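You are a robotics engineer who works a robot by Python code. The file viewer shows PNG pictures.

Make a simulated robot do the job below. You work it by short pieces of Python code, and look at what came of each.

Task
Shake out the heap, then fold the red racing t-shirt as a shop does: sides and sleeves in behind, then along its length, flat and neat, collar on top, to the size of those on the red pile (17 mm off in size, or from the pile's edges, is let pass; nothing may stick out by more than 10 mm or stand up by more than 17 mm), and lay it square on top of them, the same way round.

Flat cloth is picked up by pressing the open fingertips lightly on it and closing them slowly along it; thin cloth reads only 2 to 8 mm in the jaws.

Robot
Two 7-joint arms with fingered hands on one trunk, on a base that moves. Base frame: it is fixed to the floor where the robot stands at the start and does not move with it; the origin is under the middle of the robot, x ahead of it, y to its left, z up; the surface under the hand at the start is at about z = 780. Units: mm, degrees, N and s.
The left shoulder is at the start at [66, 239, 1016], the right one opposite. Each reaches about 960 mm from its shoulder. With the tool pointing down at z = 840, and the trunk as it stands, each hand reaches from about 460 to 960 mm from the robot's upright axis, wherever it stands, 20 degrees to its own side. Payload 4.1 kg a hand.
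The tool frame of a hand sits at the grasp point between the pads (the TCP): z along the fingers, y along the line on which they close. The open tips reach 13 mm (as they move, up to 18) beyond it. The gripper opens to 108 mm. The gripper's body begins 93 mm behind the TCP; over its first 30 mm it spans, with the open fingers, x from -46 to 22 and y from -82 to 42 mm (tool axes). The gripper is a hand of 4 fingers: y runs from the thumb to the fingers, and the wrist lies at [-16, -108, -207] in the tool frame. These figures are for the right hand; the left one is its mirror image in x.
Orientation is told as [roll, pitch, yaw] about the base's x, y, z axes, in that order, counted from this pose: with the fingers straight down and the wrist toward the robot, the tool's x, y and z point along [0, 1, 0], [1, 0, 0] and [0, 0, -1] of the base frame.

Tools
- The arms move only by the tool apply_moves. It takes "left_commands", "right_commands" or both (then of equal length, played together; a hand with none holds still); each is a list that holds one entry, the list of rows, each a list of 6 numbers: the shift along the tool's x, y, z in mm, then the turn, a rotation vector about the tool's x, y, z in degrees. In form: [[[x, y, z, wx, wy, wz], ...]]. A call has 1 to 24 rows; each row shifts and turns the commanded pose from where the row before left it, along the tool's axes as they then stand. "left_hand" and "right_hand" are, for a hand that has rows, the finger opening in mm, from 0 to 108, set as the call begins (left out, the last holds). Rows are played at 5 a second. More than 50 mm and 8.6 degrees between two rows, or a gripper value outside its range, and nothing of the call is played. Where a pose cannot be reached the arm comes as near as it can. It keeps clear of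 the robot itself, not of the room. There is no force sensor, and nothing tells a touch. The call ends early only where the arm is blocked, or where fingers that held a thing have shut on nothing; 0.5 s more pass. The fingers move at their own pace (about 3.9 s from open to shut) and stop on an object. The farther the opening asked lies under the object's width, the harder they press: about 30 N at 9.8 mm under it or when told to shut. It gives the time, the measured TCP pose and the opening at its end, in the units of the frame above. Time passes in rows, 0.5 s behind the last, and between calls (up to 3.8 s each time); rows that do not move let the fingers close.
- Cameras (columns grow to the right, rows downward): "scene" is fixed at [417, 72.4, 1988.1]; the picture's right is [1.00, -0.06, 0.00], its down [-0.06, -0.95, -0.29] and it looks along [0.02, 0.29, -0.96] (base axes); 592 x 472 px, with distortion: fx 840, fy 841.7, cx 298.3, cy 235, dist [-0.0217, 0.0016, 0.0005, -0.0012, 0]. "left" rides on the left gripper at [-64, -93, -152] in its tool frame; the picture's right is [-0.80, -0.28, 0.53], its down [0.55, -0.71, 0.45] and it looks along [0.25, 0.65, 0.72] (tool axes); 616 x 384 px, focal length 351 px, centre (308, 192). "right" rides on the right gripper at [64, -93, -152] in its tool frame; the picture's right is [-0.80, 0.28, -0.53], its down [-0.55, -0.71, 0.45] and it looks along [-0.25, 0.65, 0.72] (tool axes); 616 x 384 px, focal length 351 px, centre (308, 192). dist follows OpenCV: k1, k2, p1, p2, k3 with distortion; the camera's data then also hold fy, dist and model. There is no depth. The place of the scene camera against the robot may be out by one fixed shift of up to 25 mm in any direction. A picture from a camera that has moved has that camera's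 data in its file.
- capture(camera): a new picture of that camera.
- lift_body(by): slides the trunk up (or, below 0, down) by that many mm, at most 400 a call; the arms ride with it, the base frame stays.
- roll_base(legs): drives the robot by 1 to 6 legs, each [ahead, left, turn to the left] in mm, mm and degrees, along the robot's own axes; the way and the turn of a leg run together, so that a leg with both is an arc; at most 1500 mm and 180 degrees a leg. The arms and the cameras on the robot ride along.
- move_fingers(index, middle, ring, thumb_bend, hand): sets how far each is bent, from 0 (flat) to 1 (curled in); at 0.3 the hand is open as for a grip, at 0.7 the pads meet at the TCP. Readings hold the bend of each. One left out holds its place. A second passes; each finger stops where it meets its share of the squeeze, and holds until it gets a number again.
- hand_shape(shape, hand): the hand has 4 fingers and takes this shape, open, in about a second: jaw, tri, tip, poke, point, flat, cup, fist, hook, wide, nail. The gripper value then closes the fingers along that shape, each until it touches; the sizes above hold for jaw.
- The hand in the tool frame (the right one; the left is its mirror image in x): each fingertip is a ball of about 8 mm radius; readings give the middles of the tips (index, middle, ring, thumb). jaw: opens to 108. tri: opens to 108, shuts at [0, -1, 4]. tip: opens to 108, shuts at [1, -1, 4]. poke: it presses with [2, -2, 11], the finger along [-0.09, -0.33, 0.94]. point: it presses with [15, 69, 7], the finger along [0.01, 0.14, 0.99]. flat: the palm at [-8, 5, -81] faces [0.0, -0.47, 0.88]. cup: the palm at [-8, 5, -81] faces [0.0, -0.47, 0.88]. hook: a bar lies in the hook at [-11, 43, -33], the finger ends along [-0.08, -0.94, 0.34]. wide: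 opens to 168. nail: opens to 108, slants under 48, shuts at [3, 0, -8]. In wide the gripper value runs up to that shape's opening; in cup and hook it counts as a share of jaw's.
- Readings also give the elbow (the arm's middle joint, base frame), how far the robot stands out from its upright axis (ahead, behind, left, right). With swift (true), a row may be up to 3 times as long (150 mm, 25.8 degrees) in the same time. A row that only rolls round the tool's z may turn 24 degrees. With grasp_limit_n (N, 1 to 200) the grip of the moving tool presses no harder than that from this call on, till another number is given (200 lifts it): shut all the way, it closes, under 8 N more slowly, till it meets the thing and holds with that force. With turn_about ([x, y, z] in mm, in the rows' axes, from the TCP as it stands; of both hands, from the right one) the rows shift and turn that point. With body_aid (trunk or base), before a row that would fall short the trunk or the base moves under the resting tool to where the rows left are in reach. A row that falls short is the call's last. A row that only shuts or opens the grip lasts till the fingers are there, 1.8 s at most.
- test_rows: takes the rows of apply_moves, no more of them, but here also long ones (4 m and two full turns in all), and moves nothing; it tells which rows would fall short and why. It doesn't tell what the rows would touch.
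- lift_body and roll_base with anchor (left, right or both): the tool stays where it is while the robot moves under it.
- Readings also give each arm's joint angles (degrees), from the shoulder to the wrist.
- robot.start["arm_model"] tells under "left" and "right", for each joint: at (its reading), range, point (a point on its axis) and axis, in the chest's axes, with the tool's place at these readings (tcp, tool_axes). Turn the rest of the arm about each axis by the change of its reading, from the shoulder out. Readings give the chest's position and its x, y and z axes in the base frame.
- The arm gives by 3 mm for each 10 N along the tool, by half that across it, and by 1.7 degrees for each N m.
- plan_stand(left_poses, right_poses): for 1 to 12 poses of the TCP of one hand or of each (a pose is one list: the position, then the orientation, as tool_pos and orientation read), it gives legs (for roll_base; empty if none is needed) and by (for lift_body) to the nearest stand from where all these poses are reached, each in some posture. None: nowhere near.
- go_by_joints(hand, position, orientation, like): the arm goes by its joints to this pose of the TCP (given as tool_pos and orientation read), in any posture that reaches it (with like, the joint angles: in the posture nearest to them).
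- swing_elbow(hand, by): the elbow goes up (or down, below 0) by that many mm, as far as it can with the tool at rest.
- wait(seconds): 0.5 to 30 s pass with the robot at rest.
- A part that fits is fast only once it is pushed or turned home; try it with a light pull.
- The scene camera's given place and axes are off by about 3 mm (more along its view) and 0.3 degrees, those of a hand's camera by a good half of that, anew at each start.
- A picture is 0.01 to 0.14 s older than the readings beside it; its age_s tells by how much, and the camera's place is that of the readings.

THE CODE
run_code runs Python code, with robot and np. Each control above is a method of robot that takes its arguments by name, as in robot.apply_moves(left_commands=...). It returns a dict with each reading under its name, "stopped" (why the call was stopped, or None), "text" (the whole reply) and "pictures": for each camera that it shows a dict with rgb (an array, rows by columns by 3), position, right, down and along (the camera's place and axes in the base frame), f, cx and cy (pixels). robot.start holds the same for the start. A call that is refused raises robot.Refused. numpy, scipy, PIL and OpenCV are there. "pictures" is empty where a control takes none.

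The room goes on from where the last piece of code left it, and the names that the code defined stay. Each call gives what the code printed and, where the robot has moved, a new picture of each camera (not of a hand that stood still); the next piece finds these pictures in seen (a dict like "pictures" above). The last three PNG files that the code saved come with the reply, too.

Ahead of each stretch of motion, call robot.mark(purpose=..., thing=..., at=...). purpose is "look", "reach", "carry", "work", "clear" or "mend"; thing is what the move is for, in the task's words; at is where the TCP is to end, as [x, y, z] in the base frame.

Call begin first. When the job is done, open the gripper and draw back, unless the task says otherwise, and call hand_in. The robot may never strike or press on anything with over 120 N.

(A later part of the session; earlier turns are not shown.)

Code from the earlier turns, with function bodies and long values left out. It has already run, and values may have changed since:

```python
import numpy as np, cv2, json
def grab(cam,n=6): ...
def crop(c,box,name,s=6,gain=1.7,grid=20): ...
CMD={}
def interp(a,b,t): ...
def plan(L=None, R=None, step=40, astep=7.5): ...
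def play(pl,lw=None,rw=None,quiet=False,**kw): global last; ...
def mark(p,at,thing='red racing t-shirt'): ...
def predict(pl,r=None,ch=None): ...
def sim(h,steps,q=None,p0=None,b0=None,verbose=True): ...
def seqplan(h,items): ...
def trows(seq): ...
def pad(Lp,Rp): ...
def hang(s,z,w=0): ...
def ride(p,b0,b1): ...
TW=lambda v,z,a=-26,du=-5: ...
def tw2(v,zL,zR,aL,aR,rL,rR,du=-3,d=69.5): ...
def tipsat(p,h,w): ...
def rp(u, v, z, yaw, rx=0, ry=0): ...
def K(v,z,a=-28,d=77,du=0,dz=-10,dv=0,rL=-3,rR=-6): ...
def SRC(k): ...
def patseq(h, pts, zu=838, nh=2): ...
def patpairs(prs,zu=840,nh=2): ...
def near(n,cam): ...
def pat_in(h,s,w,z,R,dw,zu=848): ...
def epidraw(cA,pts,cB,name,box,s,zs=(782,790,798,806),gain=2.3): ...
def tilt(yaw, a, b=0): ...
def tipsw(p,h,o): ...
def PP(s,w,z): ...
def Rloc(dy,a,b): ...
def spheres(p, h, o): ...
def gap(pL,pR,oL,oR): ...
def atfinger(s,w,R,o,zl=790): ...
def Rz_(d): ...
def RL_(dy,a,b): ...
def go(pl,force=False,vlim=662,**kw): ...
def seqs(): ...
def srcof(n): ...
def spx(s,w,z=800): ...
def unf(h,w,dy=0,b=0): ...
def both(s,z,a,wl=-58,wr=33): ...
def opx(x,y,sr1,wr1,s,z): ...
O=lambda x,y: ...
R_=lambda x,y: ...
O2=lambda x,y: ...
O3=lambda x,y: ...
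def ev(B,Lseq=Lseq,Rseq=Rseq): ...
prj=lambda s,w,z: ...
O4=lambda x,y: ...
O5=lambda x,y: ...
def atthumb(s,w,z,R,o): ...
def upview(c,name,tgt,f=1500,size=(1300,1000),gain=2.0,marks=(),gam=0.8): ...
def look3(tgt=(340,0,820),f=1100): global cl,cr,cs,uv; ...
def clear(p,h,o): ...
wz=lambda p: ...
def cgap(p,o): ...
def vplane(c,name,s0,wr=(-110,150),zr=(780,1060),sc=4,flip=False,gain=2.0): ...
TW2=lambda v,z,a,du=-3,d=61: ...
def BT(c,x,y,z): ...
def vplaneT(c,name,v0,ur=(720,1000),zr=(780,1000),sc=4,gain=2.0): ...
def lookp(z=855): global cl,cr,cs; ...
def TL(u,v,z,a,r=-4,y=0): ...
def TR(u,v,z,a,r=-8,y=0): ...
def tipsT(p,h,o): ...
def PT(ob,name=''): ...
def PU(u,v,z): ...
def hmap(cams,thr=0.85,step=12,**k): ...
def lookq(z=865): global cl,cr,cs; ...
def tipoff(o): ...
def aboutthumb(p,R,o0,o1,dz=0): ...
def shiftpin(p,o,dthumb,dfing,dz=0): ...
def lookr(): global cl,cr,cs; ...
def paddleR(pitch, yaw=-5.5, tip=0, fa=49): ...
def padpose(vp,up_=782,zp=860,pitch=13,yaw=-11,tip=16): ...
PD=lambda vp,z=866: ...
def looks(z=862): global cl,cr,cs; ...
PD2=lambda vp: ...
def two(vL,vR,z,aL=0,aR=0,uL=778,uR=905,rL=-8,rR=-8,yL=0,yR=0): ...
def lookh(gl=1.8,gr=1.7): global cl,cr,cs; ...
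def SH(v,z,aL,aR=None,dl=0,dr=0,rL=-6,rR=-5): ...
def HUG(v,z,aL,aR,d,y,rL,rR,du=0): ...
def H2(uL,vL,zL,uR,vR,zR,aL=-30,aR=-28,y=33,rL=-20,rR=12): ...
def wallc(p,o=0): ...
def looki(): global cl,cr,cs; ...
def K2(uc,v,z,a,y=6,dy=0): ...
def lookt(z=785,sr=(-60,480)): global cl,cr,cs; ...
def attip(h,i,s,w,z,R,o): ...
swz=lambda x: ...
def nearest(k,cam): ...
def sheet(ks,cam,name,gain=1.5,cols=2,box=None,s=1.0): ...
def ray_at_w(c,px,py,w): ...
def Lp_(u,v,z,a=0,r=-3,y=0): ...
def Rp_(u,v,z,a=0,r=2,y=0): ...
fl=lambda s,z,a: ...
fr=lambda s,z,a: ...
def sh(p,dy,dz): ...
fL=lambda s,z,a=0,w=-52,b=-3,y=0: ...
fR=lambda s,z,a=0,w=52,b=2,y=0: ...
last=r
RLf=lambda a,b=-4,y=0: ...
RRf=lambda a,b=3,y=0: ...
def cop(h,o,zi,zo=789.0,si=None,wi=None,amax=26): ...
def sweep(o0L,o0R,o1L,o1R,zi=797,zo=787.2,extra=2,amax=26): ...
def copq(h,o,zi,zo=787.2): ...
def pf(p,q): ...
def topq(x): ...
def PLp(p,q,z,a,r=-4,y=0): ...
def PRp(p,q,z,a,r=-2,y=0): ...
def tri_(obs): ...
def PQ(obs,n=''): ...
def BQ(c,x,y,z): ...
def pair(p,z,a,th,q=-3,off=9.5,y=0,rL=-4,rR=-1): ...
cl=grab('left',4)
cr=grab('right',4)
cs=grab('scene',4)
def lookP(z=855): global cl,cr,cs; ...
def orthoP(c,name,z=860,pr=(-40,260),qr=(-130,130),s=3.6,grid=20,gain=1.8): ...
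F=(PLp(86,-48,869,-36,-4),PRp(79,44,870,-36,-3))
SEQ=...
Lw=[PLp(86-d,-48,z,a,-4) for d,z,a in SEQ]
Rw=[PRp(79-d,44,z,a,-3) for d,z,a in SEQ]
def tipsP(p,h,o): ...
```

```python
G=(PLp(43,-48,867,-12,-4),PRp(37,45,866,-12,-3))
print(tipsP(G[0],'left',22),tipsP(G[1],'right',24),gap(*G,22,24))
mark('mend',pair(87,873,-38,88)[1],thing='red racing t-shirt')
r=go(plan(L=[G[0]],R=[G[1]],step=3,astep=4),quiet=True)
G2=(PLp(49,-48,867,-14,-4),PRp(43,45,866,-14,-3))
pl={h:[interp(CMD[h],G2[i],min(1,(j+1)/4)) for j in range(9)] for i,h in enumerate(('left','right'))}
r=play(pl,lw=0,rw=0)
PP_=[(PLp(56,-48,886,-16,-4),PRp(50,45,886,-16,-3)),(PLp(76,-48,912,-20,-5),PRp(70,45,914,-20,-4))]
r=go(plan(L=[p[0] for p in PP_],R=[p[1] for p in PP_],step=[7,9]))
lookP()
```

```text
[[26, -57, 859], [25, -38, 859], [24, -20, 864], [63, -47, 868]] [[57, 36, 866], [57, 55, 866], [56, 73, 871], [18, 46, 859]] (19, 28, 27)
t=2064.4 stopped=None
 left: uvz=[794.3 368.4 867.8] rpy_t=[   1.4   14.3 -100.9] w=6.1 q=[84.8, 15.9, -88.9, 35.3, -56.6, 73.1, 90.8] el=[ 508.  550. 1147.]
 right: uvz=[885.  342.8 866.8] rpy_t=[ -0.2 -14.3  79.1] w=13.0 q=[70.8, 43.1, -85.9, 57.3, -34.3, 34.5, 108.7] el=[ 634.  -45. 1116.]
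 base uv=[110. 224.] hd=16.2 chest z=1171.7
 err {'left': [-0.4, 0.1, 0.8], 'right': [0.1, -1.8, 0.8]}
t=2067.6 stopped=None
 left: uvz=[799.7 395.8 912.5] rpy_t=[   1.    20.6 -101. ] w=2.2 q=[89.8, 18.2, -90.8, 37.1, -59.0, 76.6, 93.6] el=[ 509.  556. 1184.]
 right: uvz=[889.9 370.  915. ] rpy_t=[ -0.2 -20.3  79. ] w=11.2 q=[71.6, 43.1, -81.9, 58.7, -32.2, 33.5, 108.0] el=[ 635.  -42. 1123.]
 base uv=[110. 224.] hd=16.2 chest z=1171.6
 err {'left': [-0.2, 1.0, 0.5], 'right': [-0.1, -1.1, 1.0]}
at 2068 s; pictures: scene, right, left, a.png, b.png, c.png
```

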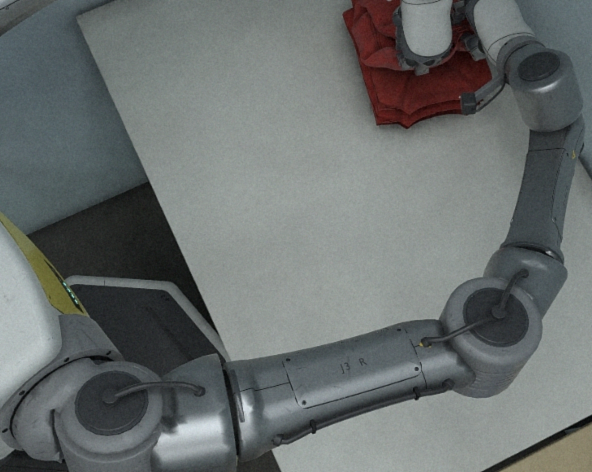

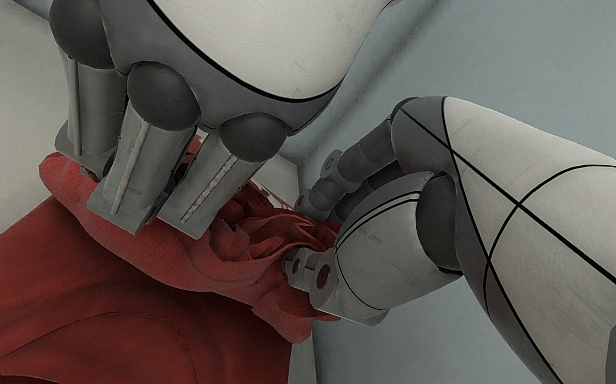

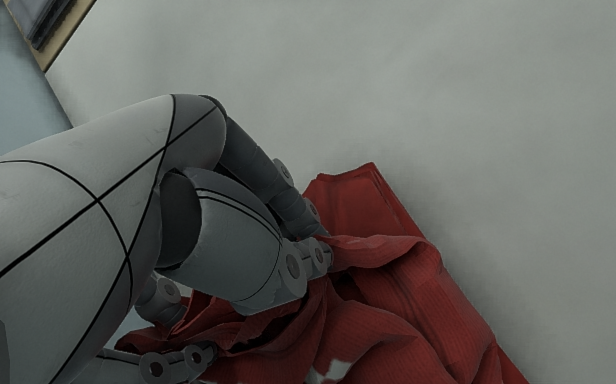

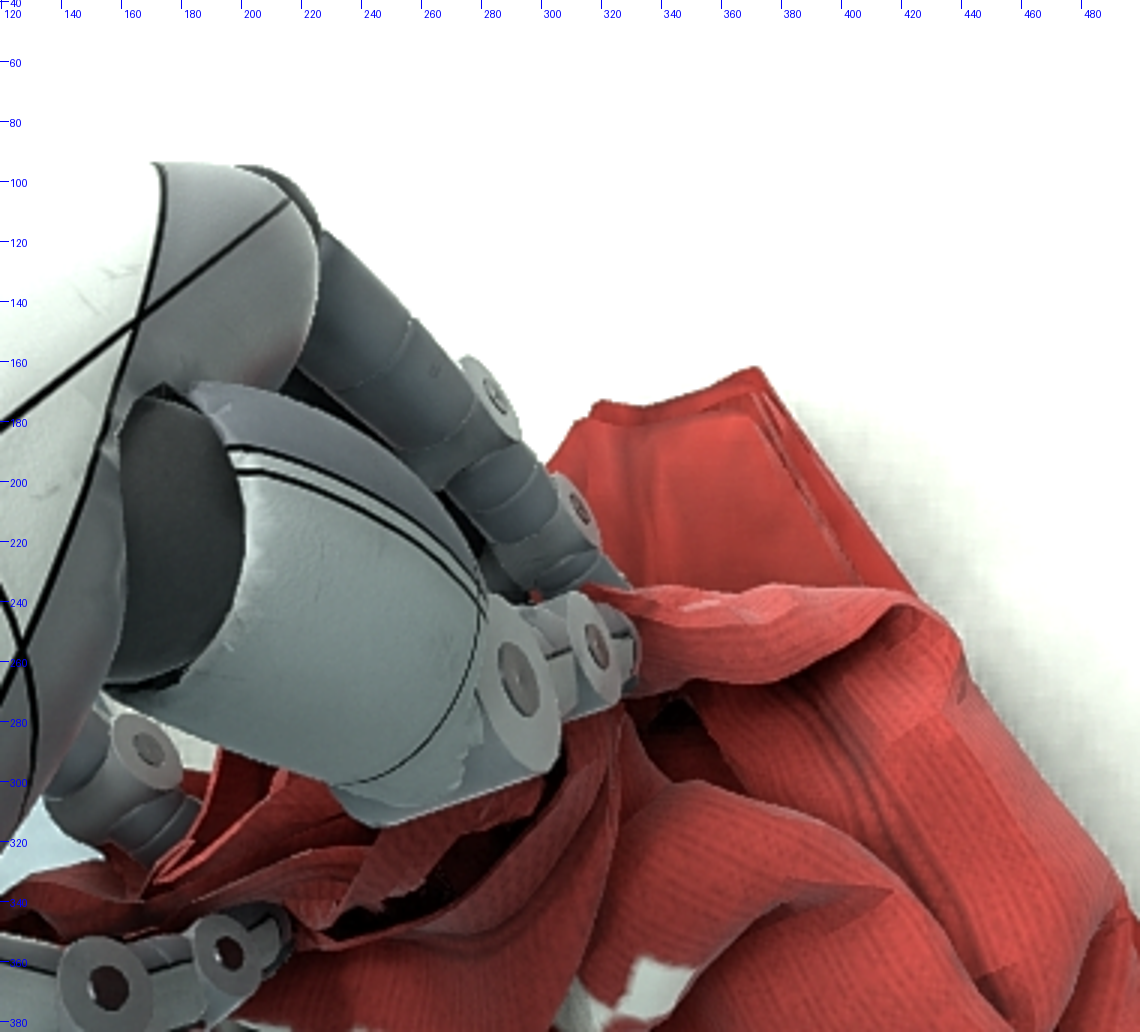

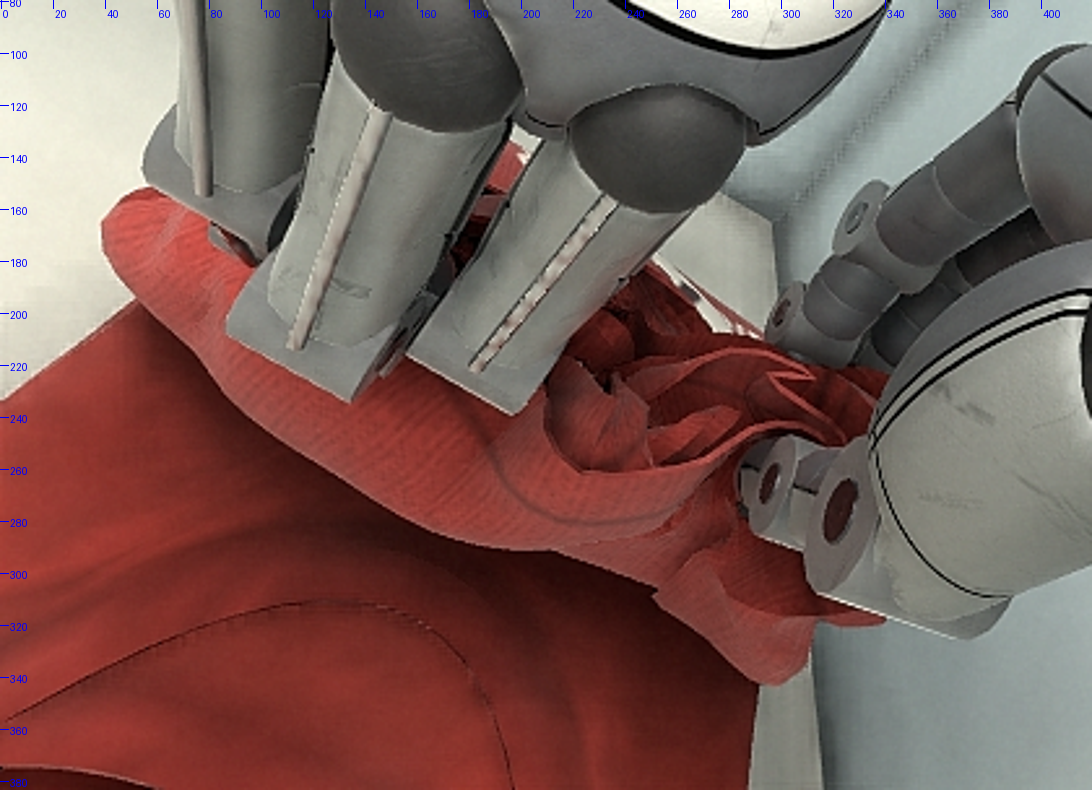

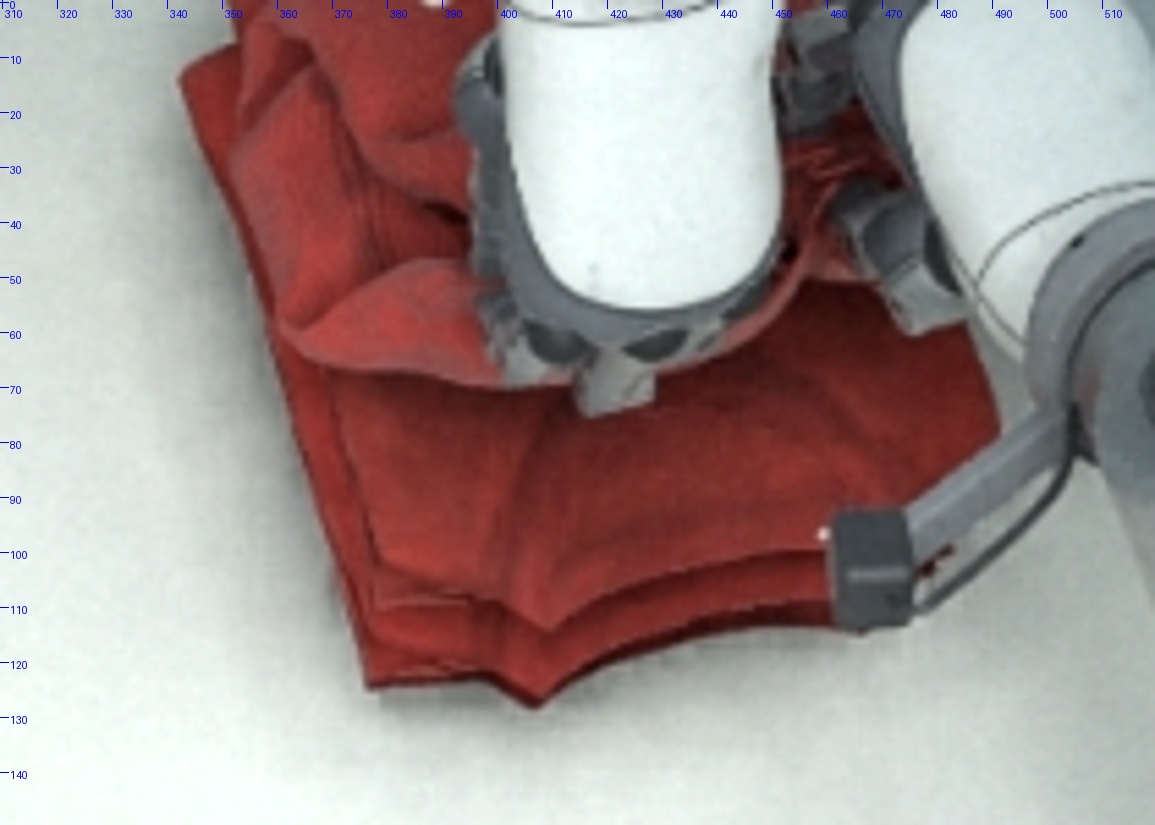

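```python
PP_=[pair(*x,rL=rl,rR=rr,q=2,off=of) for x,rl,rr,of in [((105,945,-23,40),-6,-5,4),((150,982,-26,15),-7,-5,5),((200,1003,-29,0),-8,-6,6),((243,1000,-31,0),-8,-6,6)]]
trows(PP_)
pl=plan(L=[p[0] for p in PP_],R=[p[1] for p in PP_],step=[11,13,13,10],astep=3);predict(pl);print(min(gap(a,c,2,11)[0] for a,c in zip(pl['left'],pl['right'])))
n=9
r=go({h:pl[h][:n] for h in pl});rest={h:pl[h][n:] for h in pl};print(topq(CMD['left'][0]),len(rest['left']))
lookP()
```

```text
every row is in reach
left fingertips at the last pose, as now bent (base frame): [[563.0, 822.0, 985.0], [579.0, 828.0, 988.0], [594.0, 832.0, 993.0], [564.0, 830.0, 994.0]]
right fingertips at the last pose, as now bent (base frame): [[646.0, 861.0, 1012.0], [664.0, 865.0, 1012.0], [684.0, 863.0, 1012.0], [657.0, 845.0, 1005.0]]
left q [ 95.  21. -95.  19. -62.  88.  77.] elbow [ 510.  565. 1219.] vmax 571.0 zmin 1184.0 err 0.0
right q [ 82.  12. -79.  13. -16.  47.  96.] elbow [ 614.  172. 1123.] vmax 172.0 zmin 1119.0 err 0.0
19
t=2070.4 stopped=None
 left: uvz=[817.4 459.6 971.4] rpy_t=[   2.1   26.1 -100.5] w=2.2 q=[94.3, 21.8, -92.1, 33.9, -60.3, 81.9, 89.9] el=[ 505.  569. 1221.]
 right: uvz=[908.  437.8 980.3] rpy_t=[ -0.1 -25.7  79.1] w=10.8 q=[76.6, 35.9, -79.6, 49.9, -28.6, 35.6, 107.7] el=[ 643.   15. 1138.]
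 base uv=[110. 224.] hd=16.2 chest z=1171.6
 err {'left': [-0.1, 0.4, 1.3], 'right': [-0.2, -0.5, 1.2]}
[142.5, -43.0, 970.1] 11
at 2071 s; pictures: scene, right, left, a.png, b.png, c.png
```

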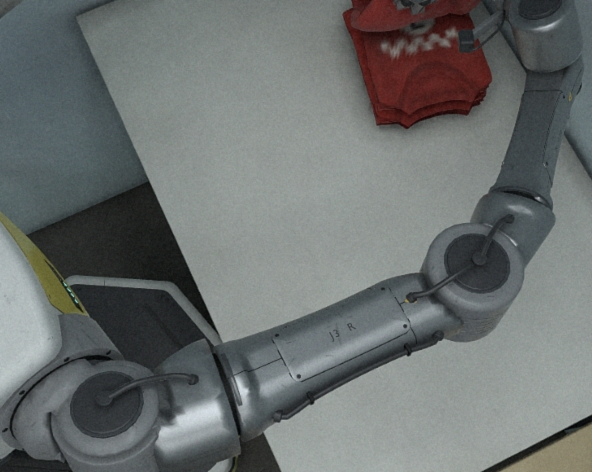

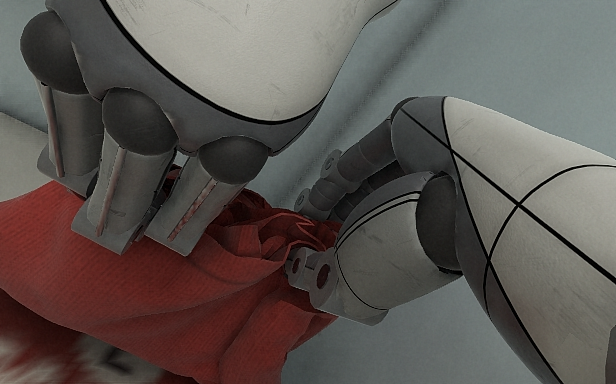

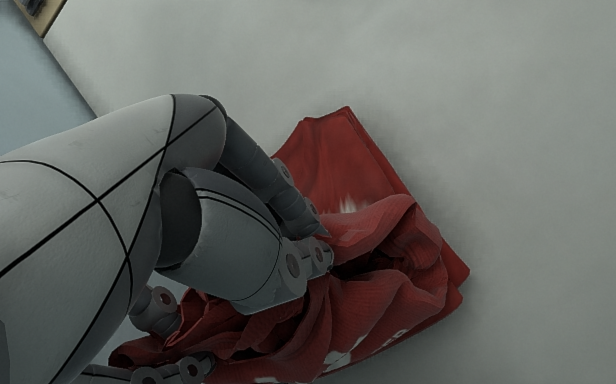

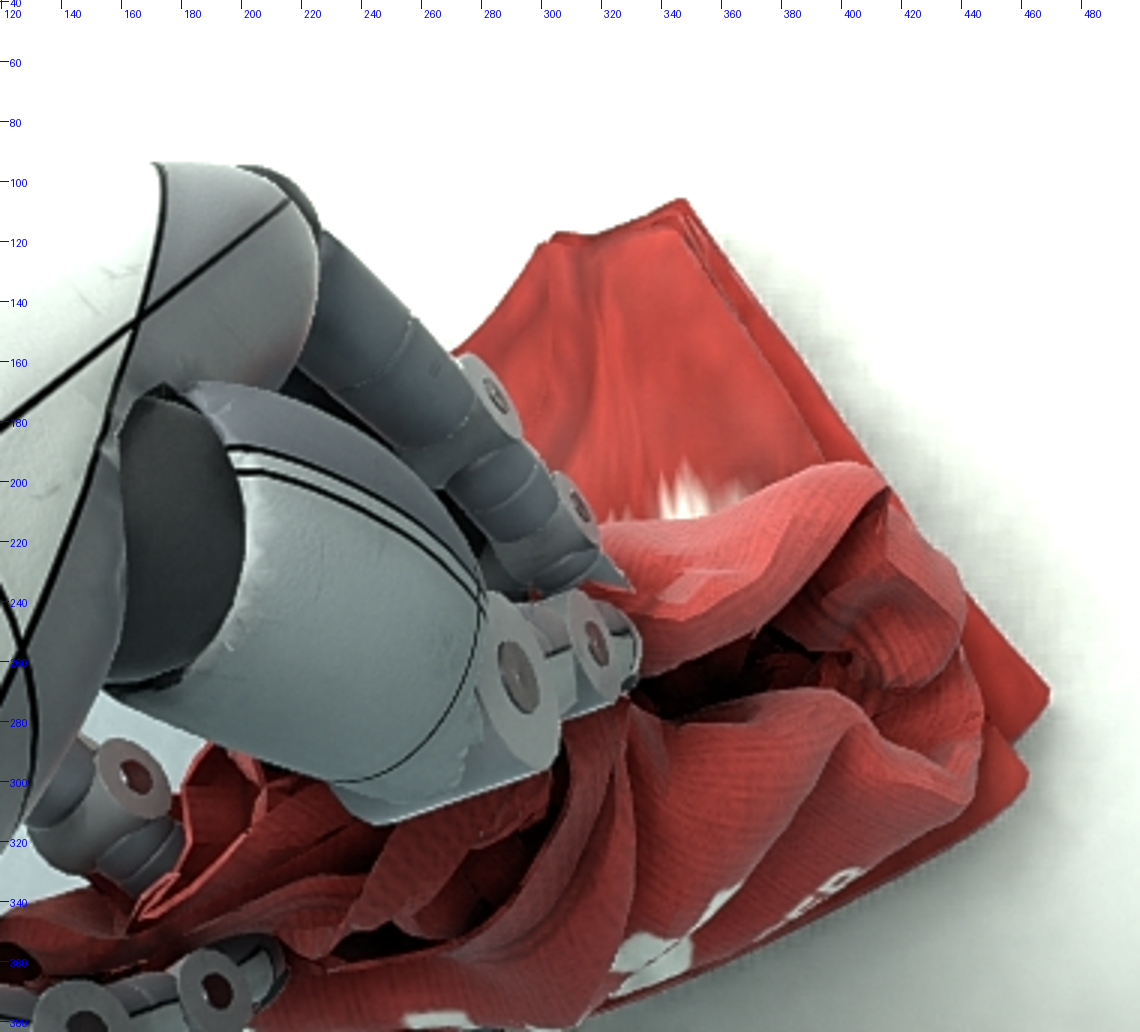

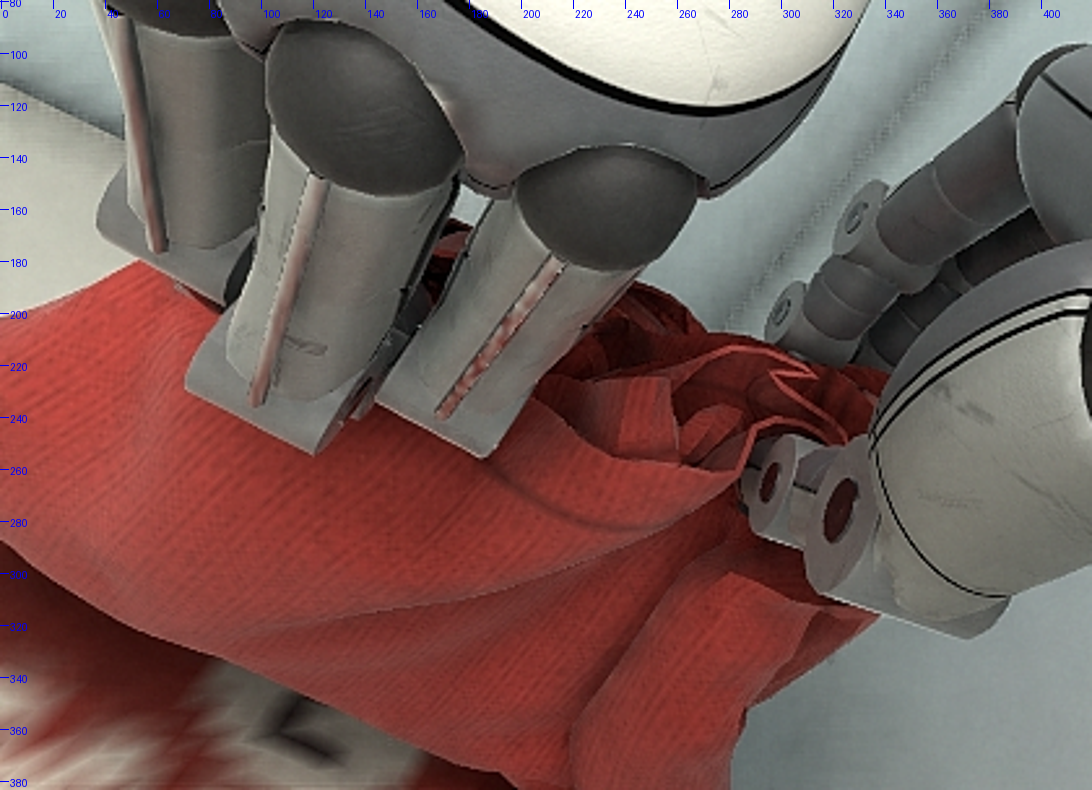

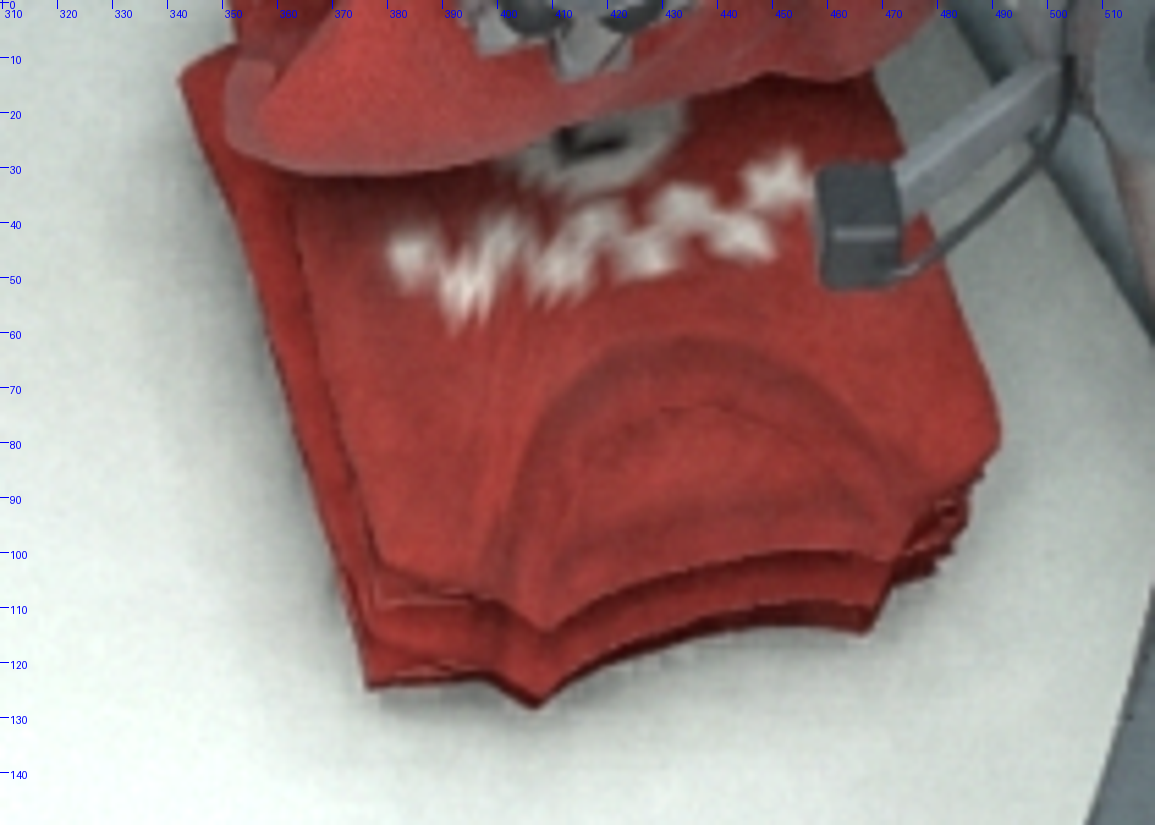

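```python
print('pile corner',[BQ(cl,462,297,z) for z in (828,833,838)],[BQ(cl,400,342,z) for z in (833,838)],[BQ(cl,330,373,z) for z in (833,838)])
PQ([(cl,410,197),(cs,352,26)],'hem corner')
PP_=[pair(*x,rL=rl,rR=rr,q=2,off=of) for x,rl,rr,of in [((165,1008,-27,5),-7,-5,5),((200,1022,-30,0),-8,-6,6),((246,1014,-33,0),-9,-7,6)]]
for i,h in enumerate(('left','right')):
    q_,res=sim(h,[(p[i],None) for p in PP_],verbose=False);print(h,[(round(float(e_),1),round(float(v)),round(float(m))) for e_,v,m in res])
trows(PP_)
```

```text
pile corner [[215.9, -84.0], [215.0, -84.4], [214.1, -84.9]] [[223.5, -20.5], [222.5, -22.0]] [[219.8, 51.3], [218.9, 48.7]]
hem corner [133.2, -102.3, 894.7] [[5.0, -1.8], [2.9, -0.7]]
left [(0.0, 553, 23), (0.0, 555, 20), (0.0, 555, 13)]
right [(0.0, 48, 41), (0.0, 87, 33), (0.0, 171, 12)]
every row is in reach
left fingertips at the last pose, as now bent (base frame): [[563.0, 825.0, 999.0], [578.0, 831.0, 1002.0], [593.0, 834.0, 1007.0], [563.0, 832.0, 1008.0]]
right fingertips at the last pose, as now bent (base frame): [[646.0, 865.0, 1027.0], [663.0, 869.0, 1026.0], [683.0, 866.0, 1027.0], [656.0, 848.0, 1020.0]]
at 2071 s; pictures: scene
```

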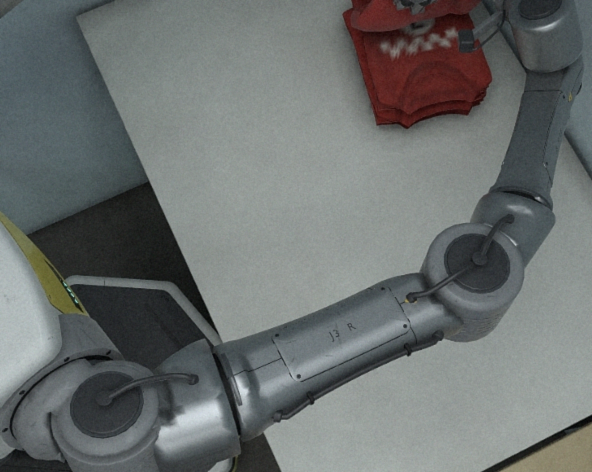

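```python
pl=plan(L=[p[0] for p in PP_],R=[p[1] for p in PP_],step=[11,10,9],astep=3)
r=go(pl)
cl=grab('left',4);cr=grab('right',4)
crop(cl,(100,20,500,384),'a.png',s=3,gain=2.0);crop(cr,(0,80,420,384),'b.png',s=2.6,gain=1.6)
```

```text
t=2074.7 stopped=None
 left: uvz=[ 836.6  561.1 1008.8] rpy_t=[   3.2   34.  -100.1] w=2.2 q=[96.4, 24.1, -95.3, 24.6, -63.6, 86.3, 79.8] el=[ 501.  580. 1238.]
 right: uvz=[ 931.1  545.  1020.5] rpy_t=[ -0.6 -33.5  79. ] w=9.0 q=[81.5, 15.3, -75.9, 19.8, -18.7, 42.8, 96.6] el=[ 619.  154. 1130.]
 base uv=[110. 224.] hd=16.2 chest z=1171.6
 err {'left': [-0.6, 0.4, 0.8], 'right': [2.5, 2.1, 0.5]}
at 2076 s; pictures: scene, right, left, a.png, b.png
```

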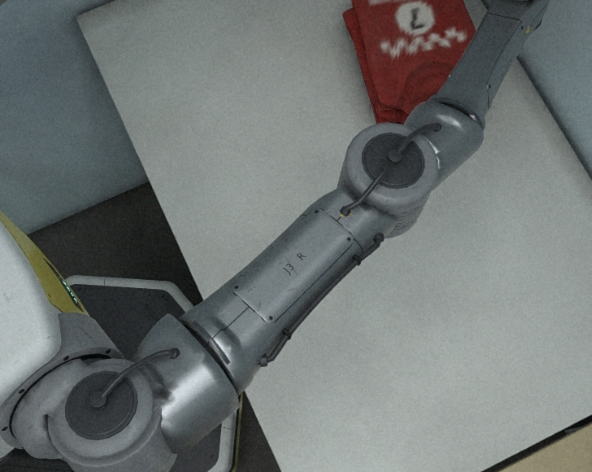

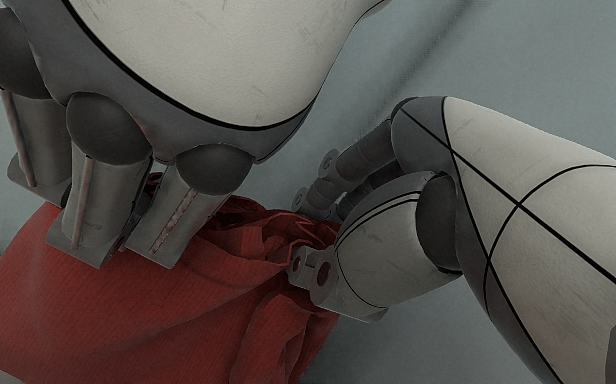

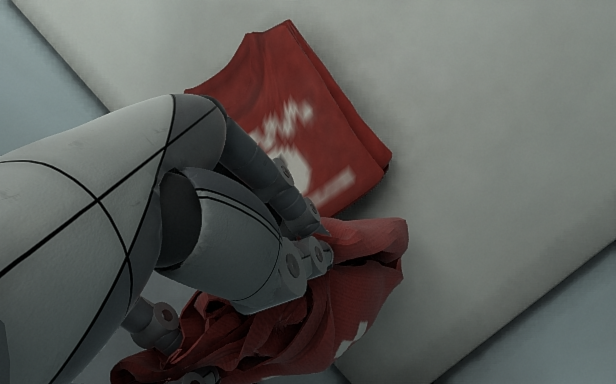

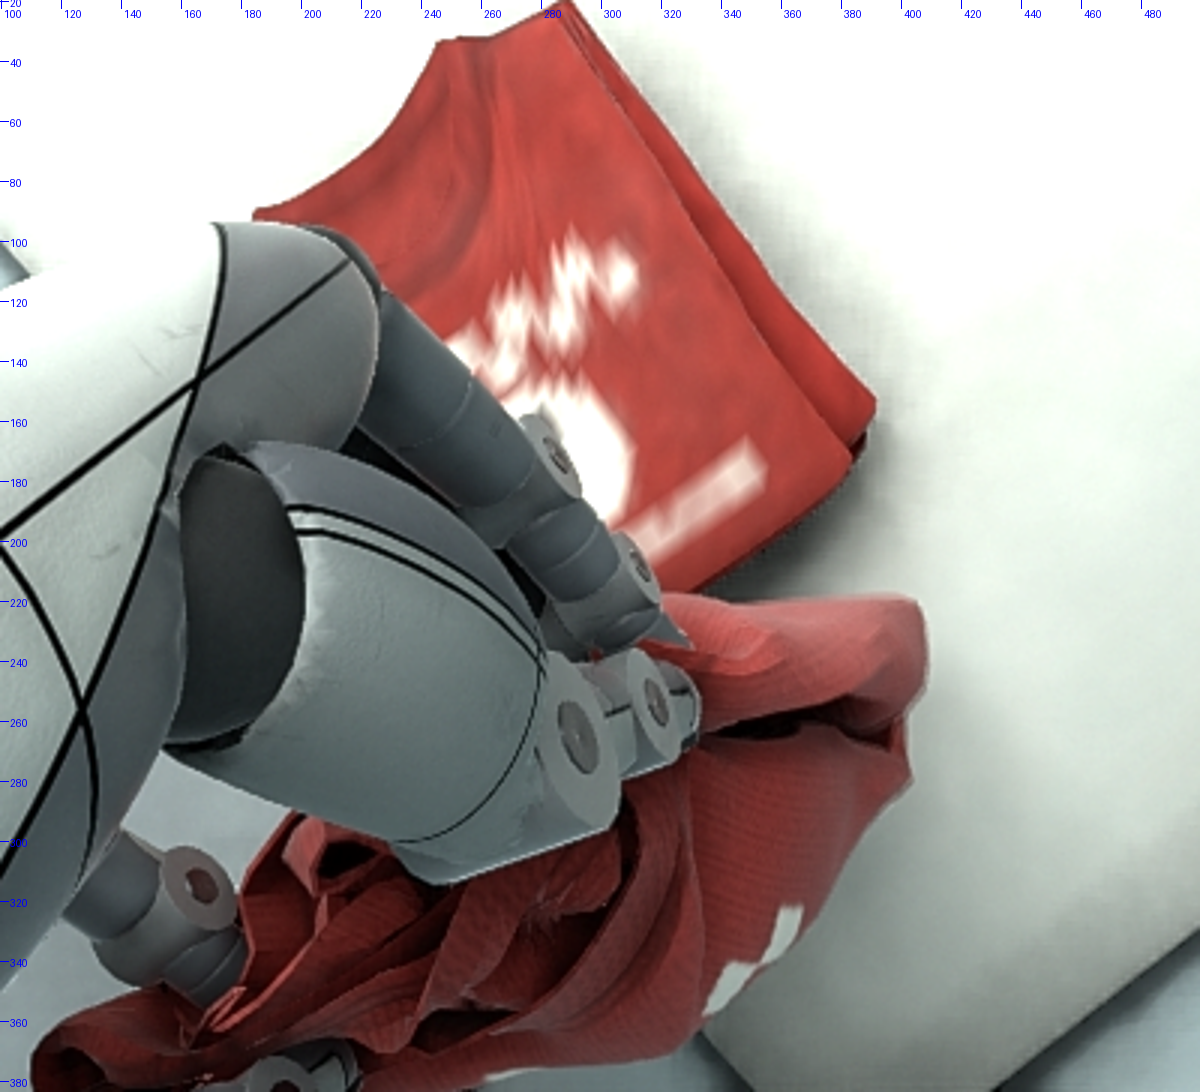

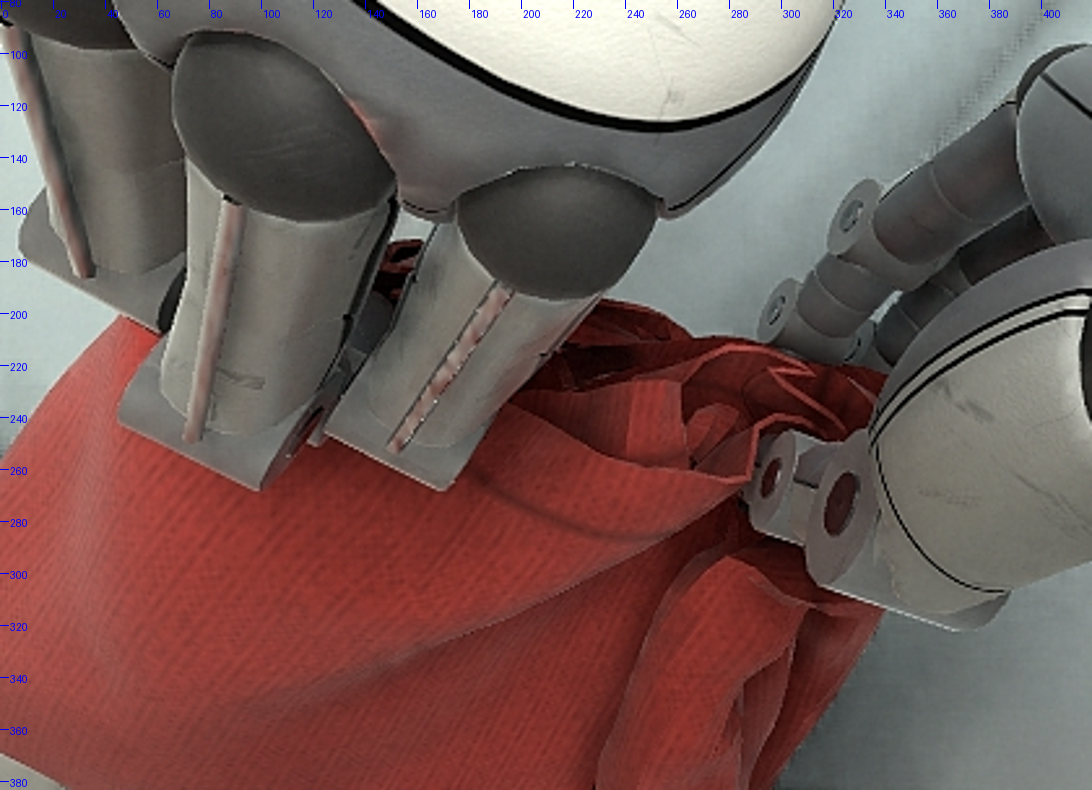

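```python
for z in (850,880,910,940): print(z,BQ(cl,404,219,z),BQ(cl,409,240,z),BQ(cl,403,278,z),BQ(cl,345,221,z),'far',BQ(cr,297,382,z+40))
```

```text
850 [262.3, -76.7] [280.7, -69.5] [307.3, -44.9] [233.9, -28.9] far [318.8, 149.1]
880 [260.2, -80.3] [277.0, -73.7] [301.2, -51.3] [234.4, -36.8] far [285.0, 125.2]
910 [258.2, -83.8] [273.3, -77.9] [295.1, -57.7] [234.9, -44.6] far [251.2, 101.3]
940 [256.1, -87.4] [269.6, -82.1] [289.0, -64.1] [235.4, -52.5] far [217.4, 77.5]
at 2076 s; pictures: none, as the robot has not moved
```

```python
PP_=[pair(*x,rL=rl,rR=rr,q=-3,off=of) for x,rl,rr,of in [((242,990,-33,0),-9,-7,5),((226,976,-33,0),-9,-7,5),((192,974,-33,12),-8,-6,5),((152,962,-33,28),-7,-5,4),((118,938,-33,45),-6,-5,4)]]
pl=plan(L=[p[0] for p in PP_],R=[p[1] for p in PP_],step=[8,7,9,9,9],astep=3);predict(pl)
r=go(pl)
lookP()
```

```text
left q [ 94.  17. -96.  34. -65.  81.  95.] elbow [ 517.  539. 1206.] vmax 585.0 zmin 1206.0 err 0.0
right q [ 66.  36. -70.  53. -25.  34.  96.] elbow [ 633.  -15. 1076.] vmax 152.0 zmin 1076.0 err 0.0
t=2081.5 stopped=None
 left: uvz=[807.9 438.9 936.5] rpy_t=[  -0.4   33.3 -101.3] w=2.2 q=[94.3, 17.7, -95.5, 35.3, -65.1, 80.4, 95.7] el=[ 511.  544. 1211.]
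 right: uvz=[898.8 414.2 941.4] rpy_t=[  1.2 -33.3  78.7] w=9.0 q=[65.8, 37.3, -70.3, 54.9, -25.1, 33.3, 96.2] el=[ 628.  -20. 1079.]
 base uv=[110. 224.] hd=16.2 chest z=1171.6
 err {'left': [-0.6, 0.2, 1.3], 'right': [0.1, -1.3, 0.6]}
at 2082 s; pictures: scene, right, left, a.png, b.png, c.png
```

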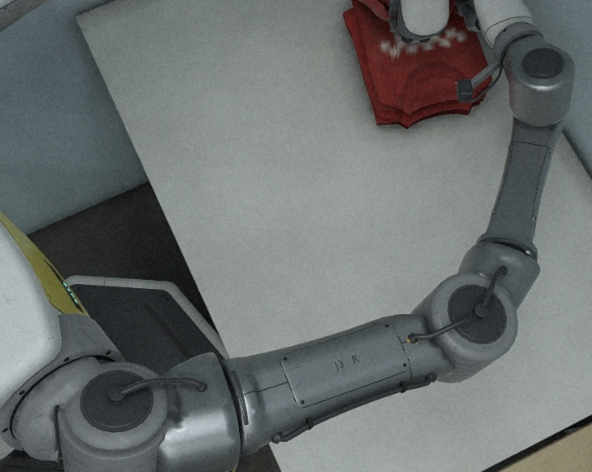

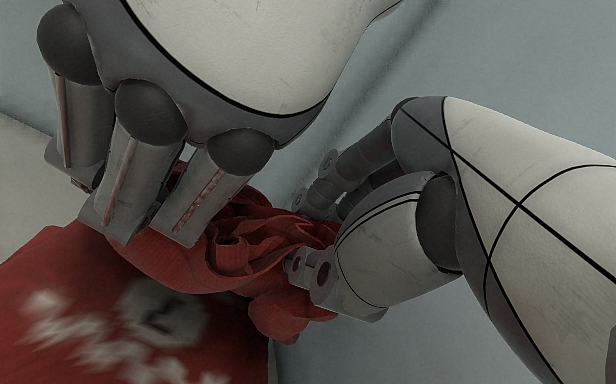

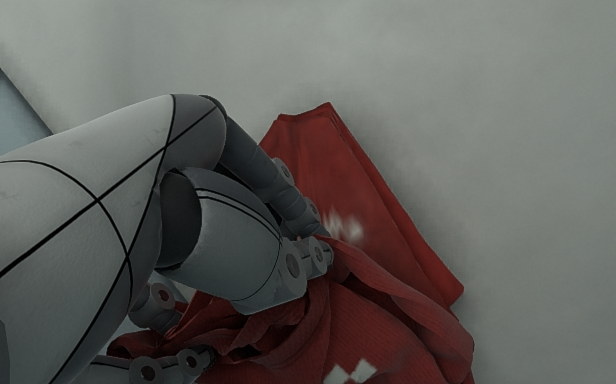

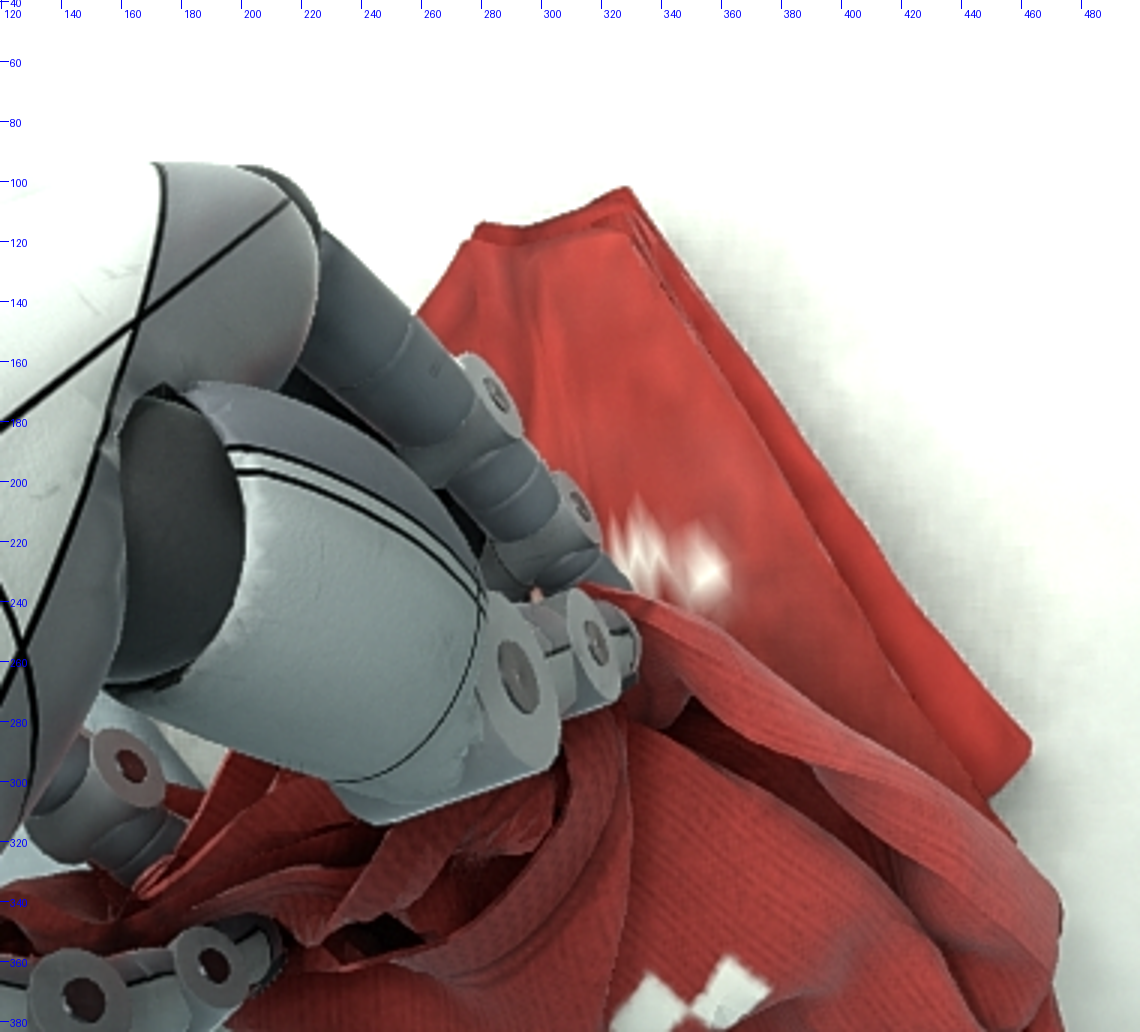

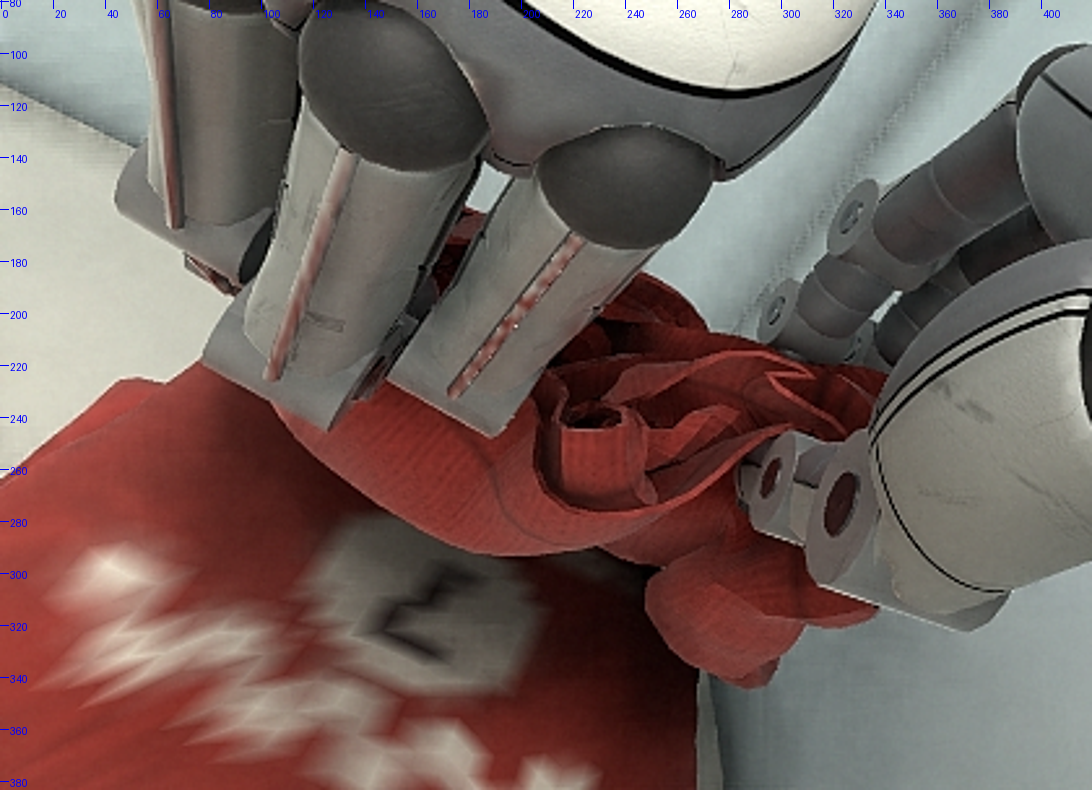

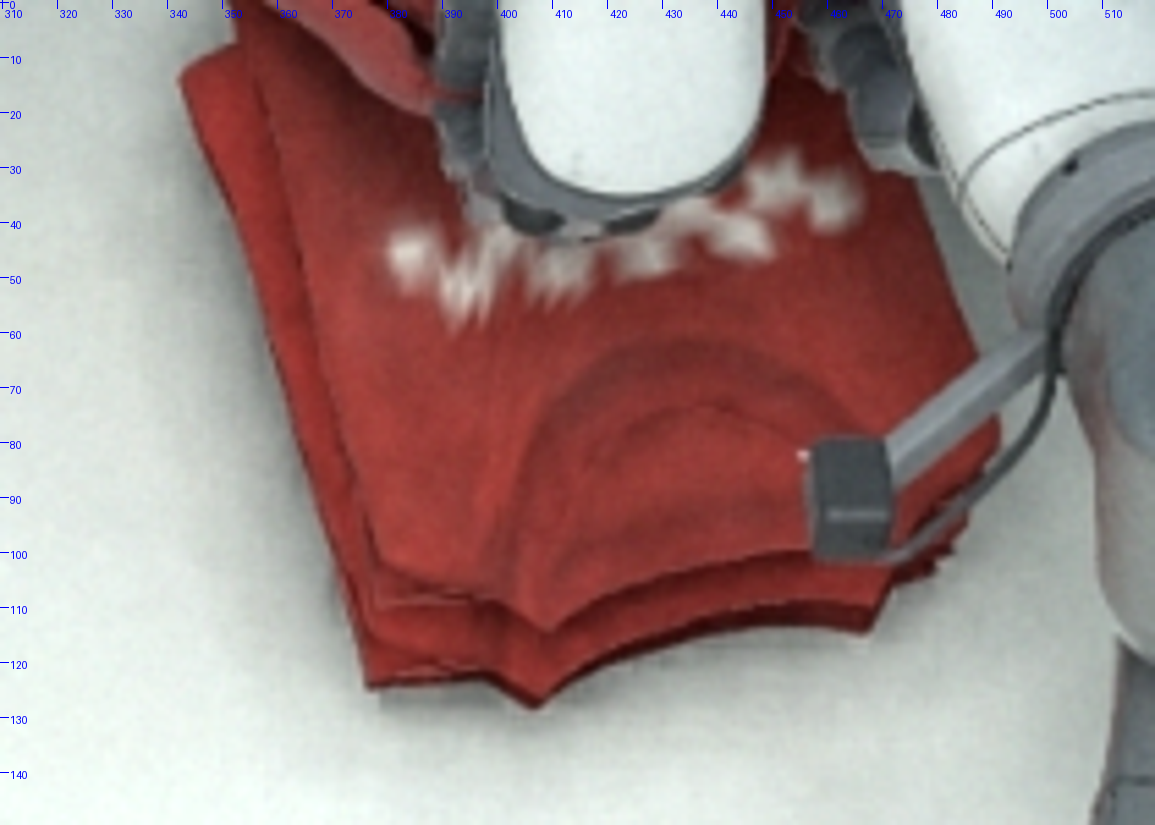

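```python
PP_=[pair(*x,rL=rl,rR=rr,q=-3,off=of) for x,rl,rr,of in [((96,912,-26,65),-5,-4,3),((84,890,-17,80),-4,-3,2),((80,875,-8,90),-4,-3,2)]]
pl=plan(L=[p[0] for p in PP_],R=[p[1] for p in PP_],step=[8,7,5],astep=3);predict(pl)
r=go(pl)
lookP();orthoP(cs,'c.png',z=860);
```

```text
left q [ 82.  18. -85.  32. -54.  76.  84.] elbow [ 506.  569. 1135.] vmax 569.0 zmin 1135.0 err 0.0
right q [ 78.  37. -93.  50. -36.  37. 115.] elbow [ 648.    9. 1138.] vmax 9.0 zmin 1079.0 err 0.0
t=2085.5 stopped=None
 left: uvz=[800.4 401.6 876.1] rpy_t=[   2.5    8.5 -100.6] w=1.4 q=[82.2, 19.2, -84.6, 33.7, -54.3, 75.5, 84.8] el=[ 500.  576. 1138.]
 right: uvz=[891.7 377.8 876.2] rpy_t=[-1.3 -8.7 79.1] w=8.3 q=[77.7, 37.6, -93.0, 51.1, -35.8, 36.5, 115.3] el=[ 643.    4. 1142.]
 base uv=[110. 224.] hd=16.2 chest z=1171.7
 err {'left': [-0.6, 0.9, 1.1], 'right': [0.2, -1.2, 1.2]}
at 2085 s; pictures: scene, right, left, a.png, b.png, c.png
```

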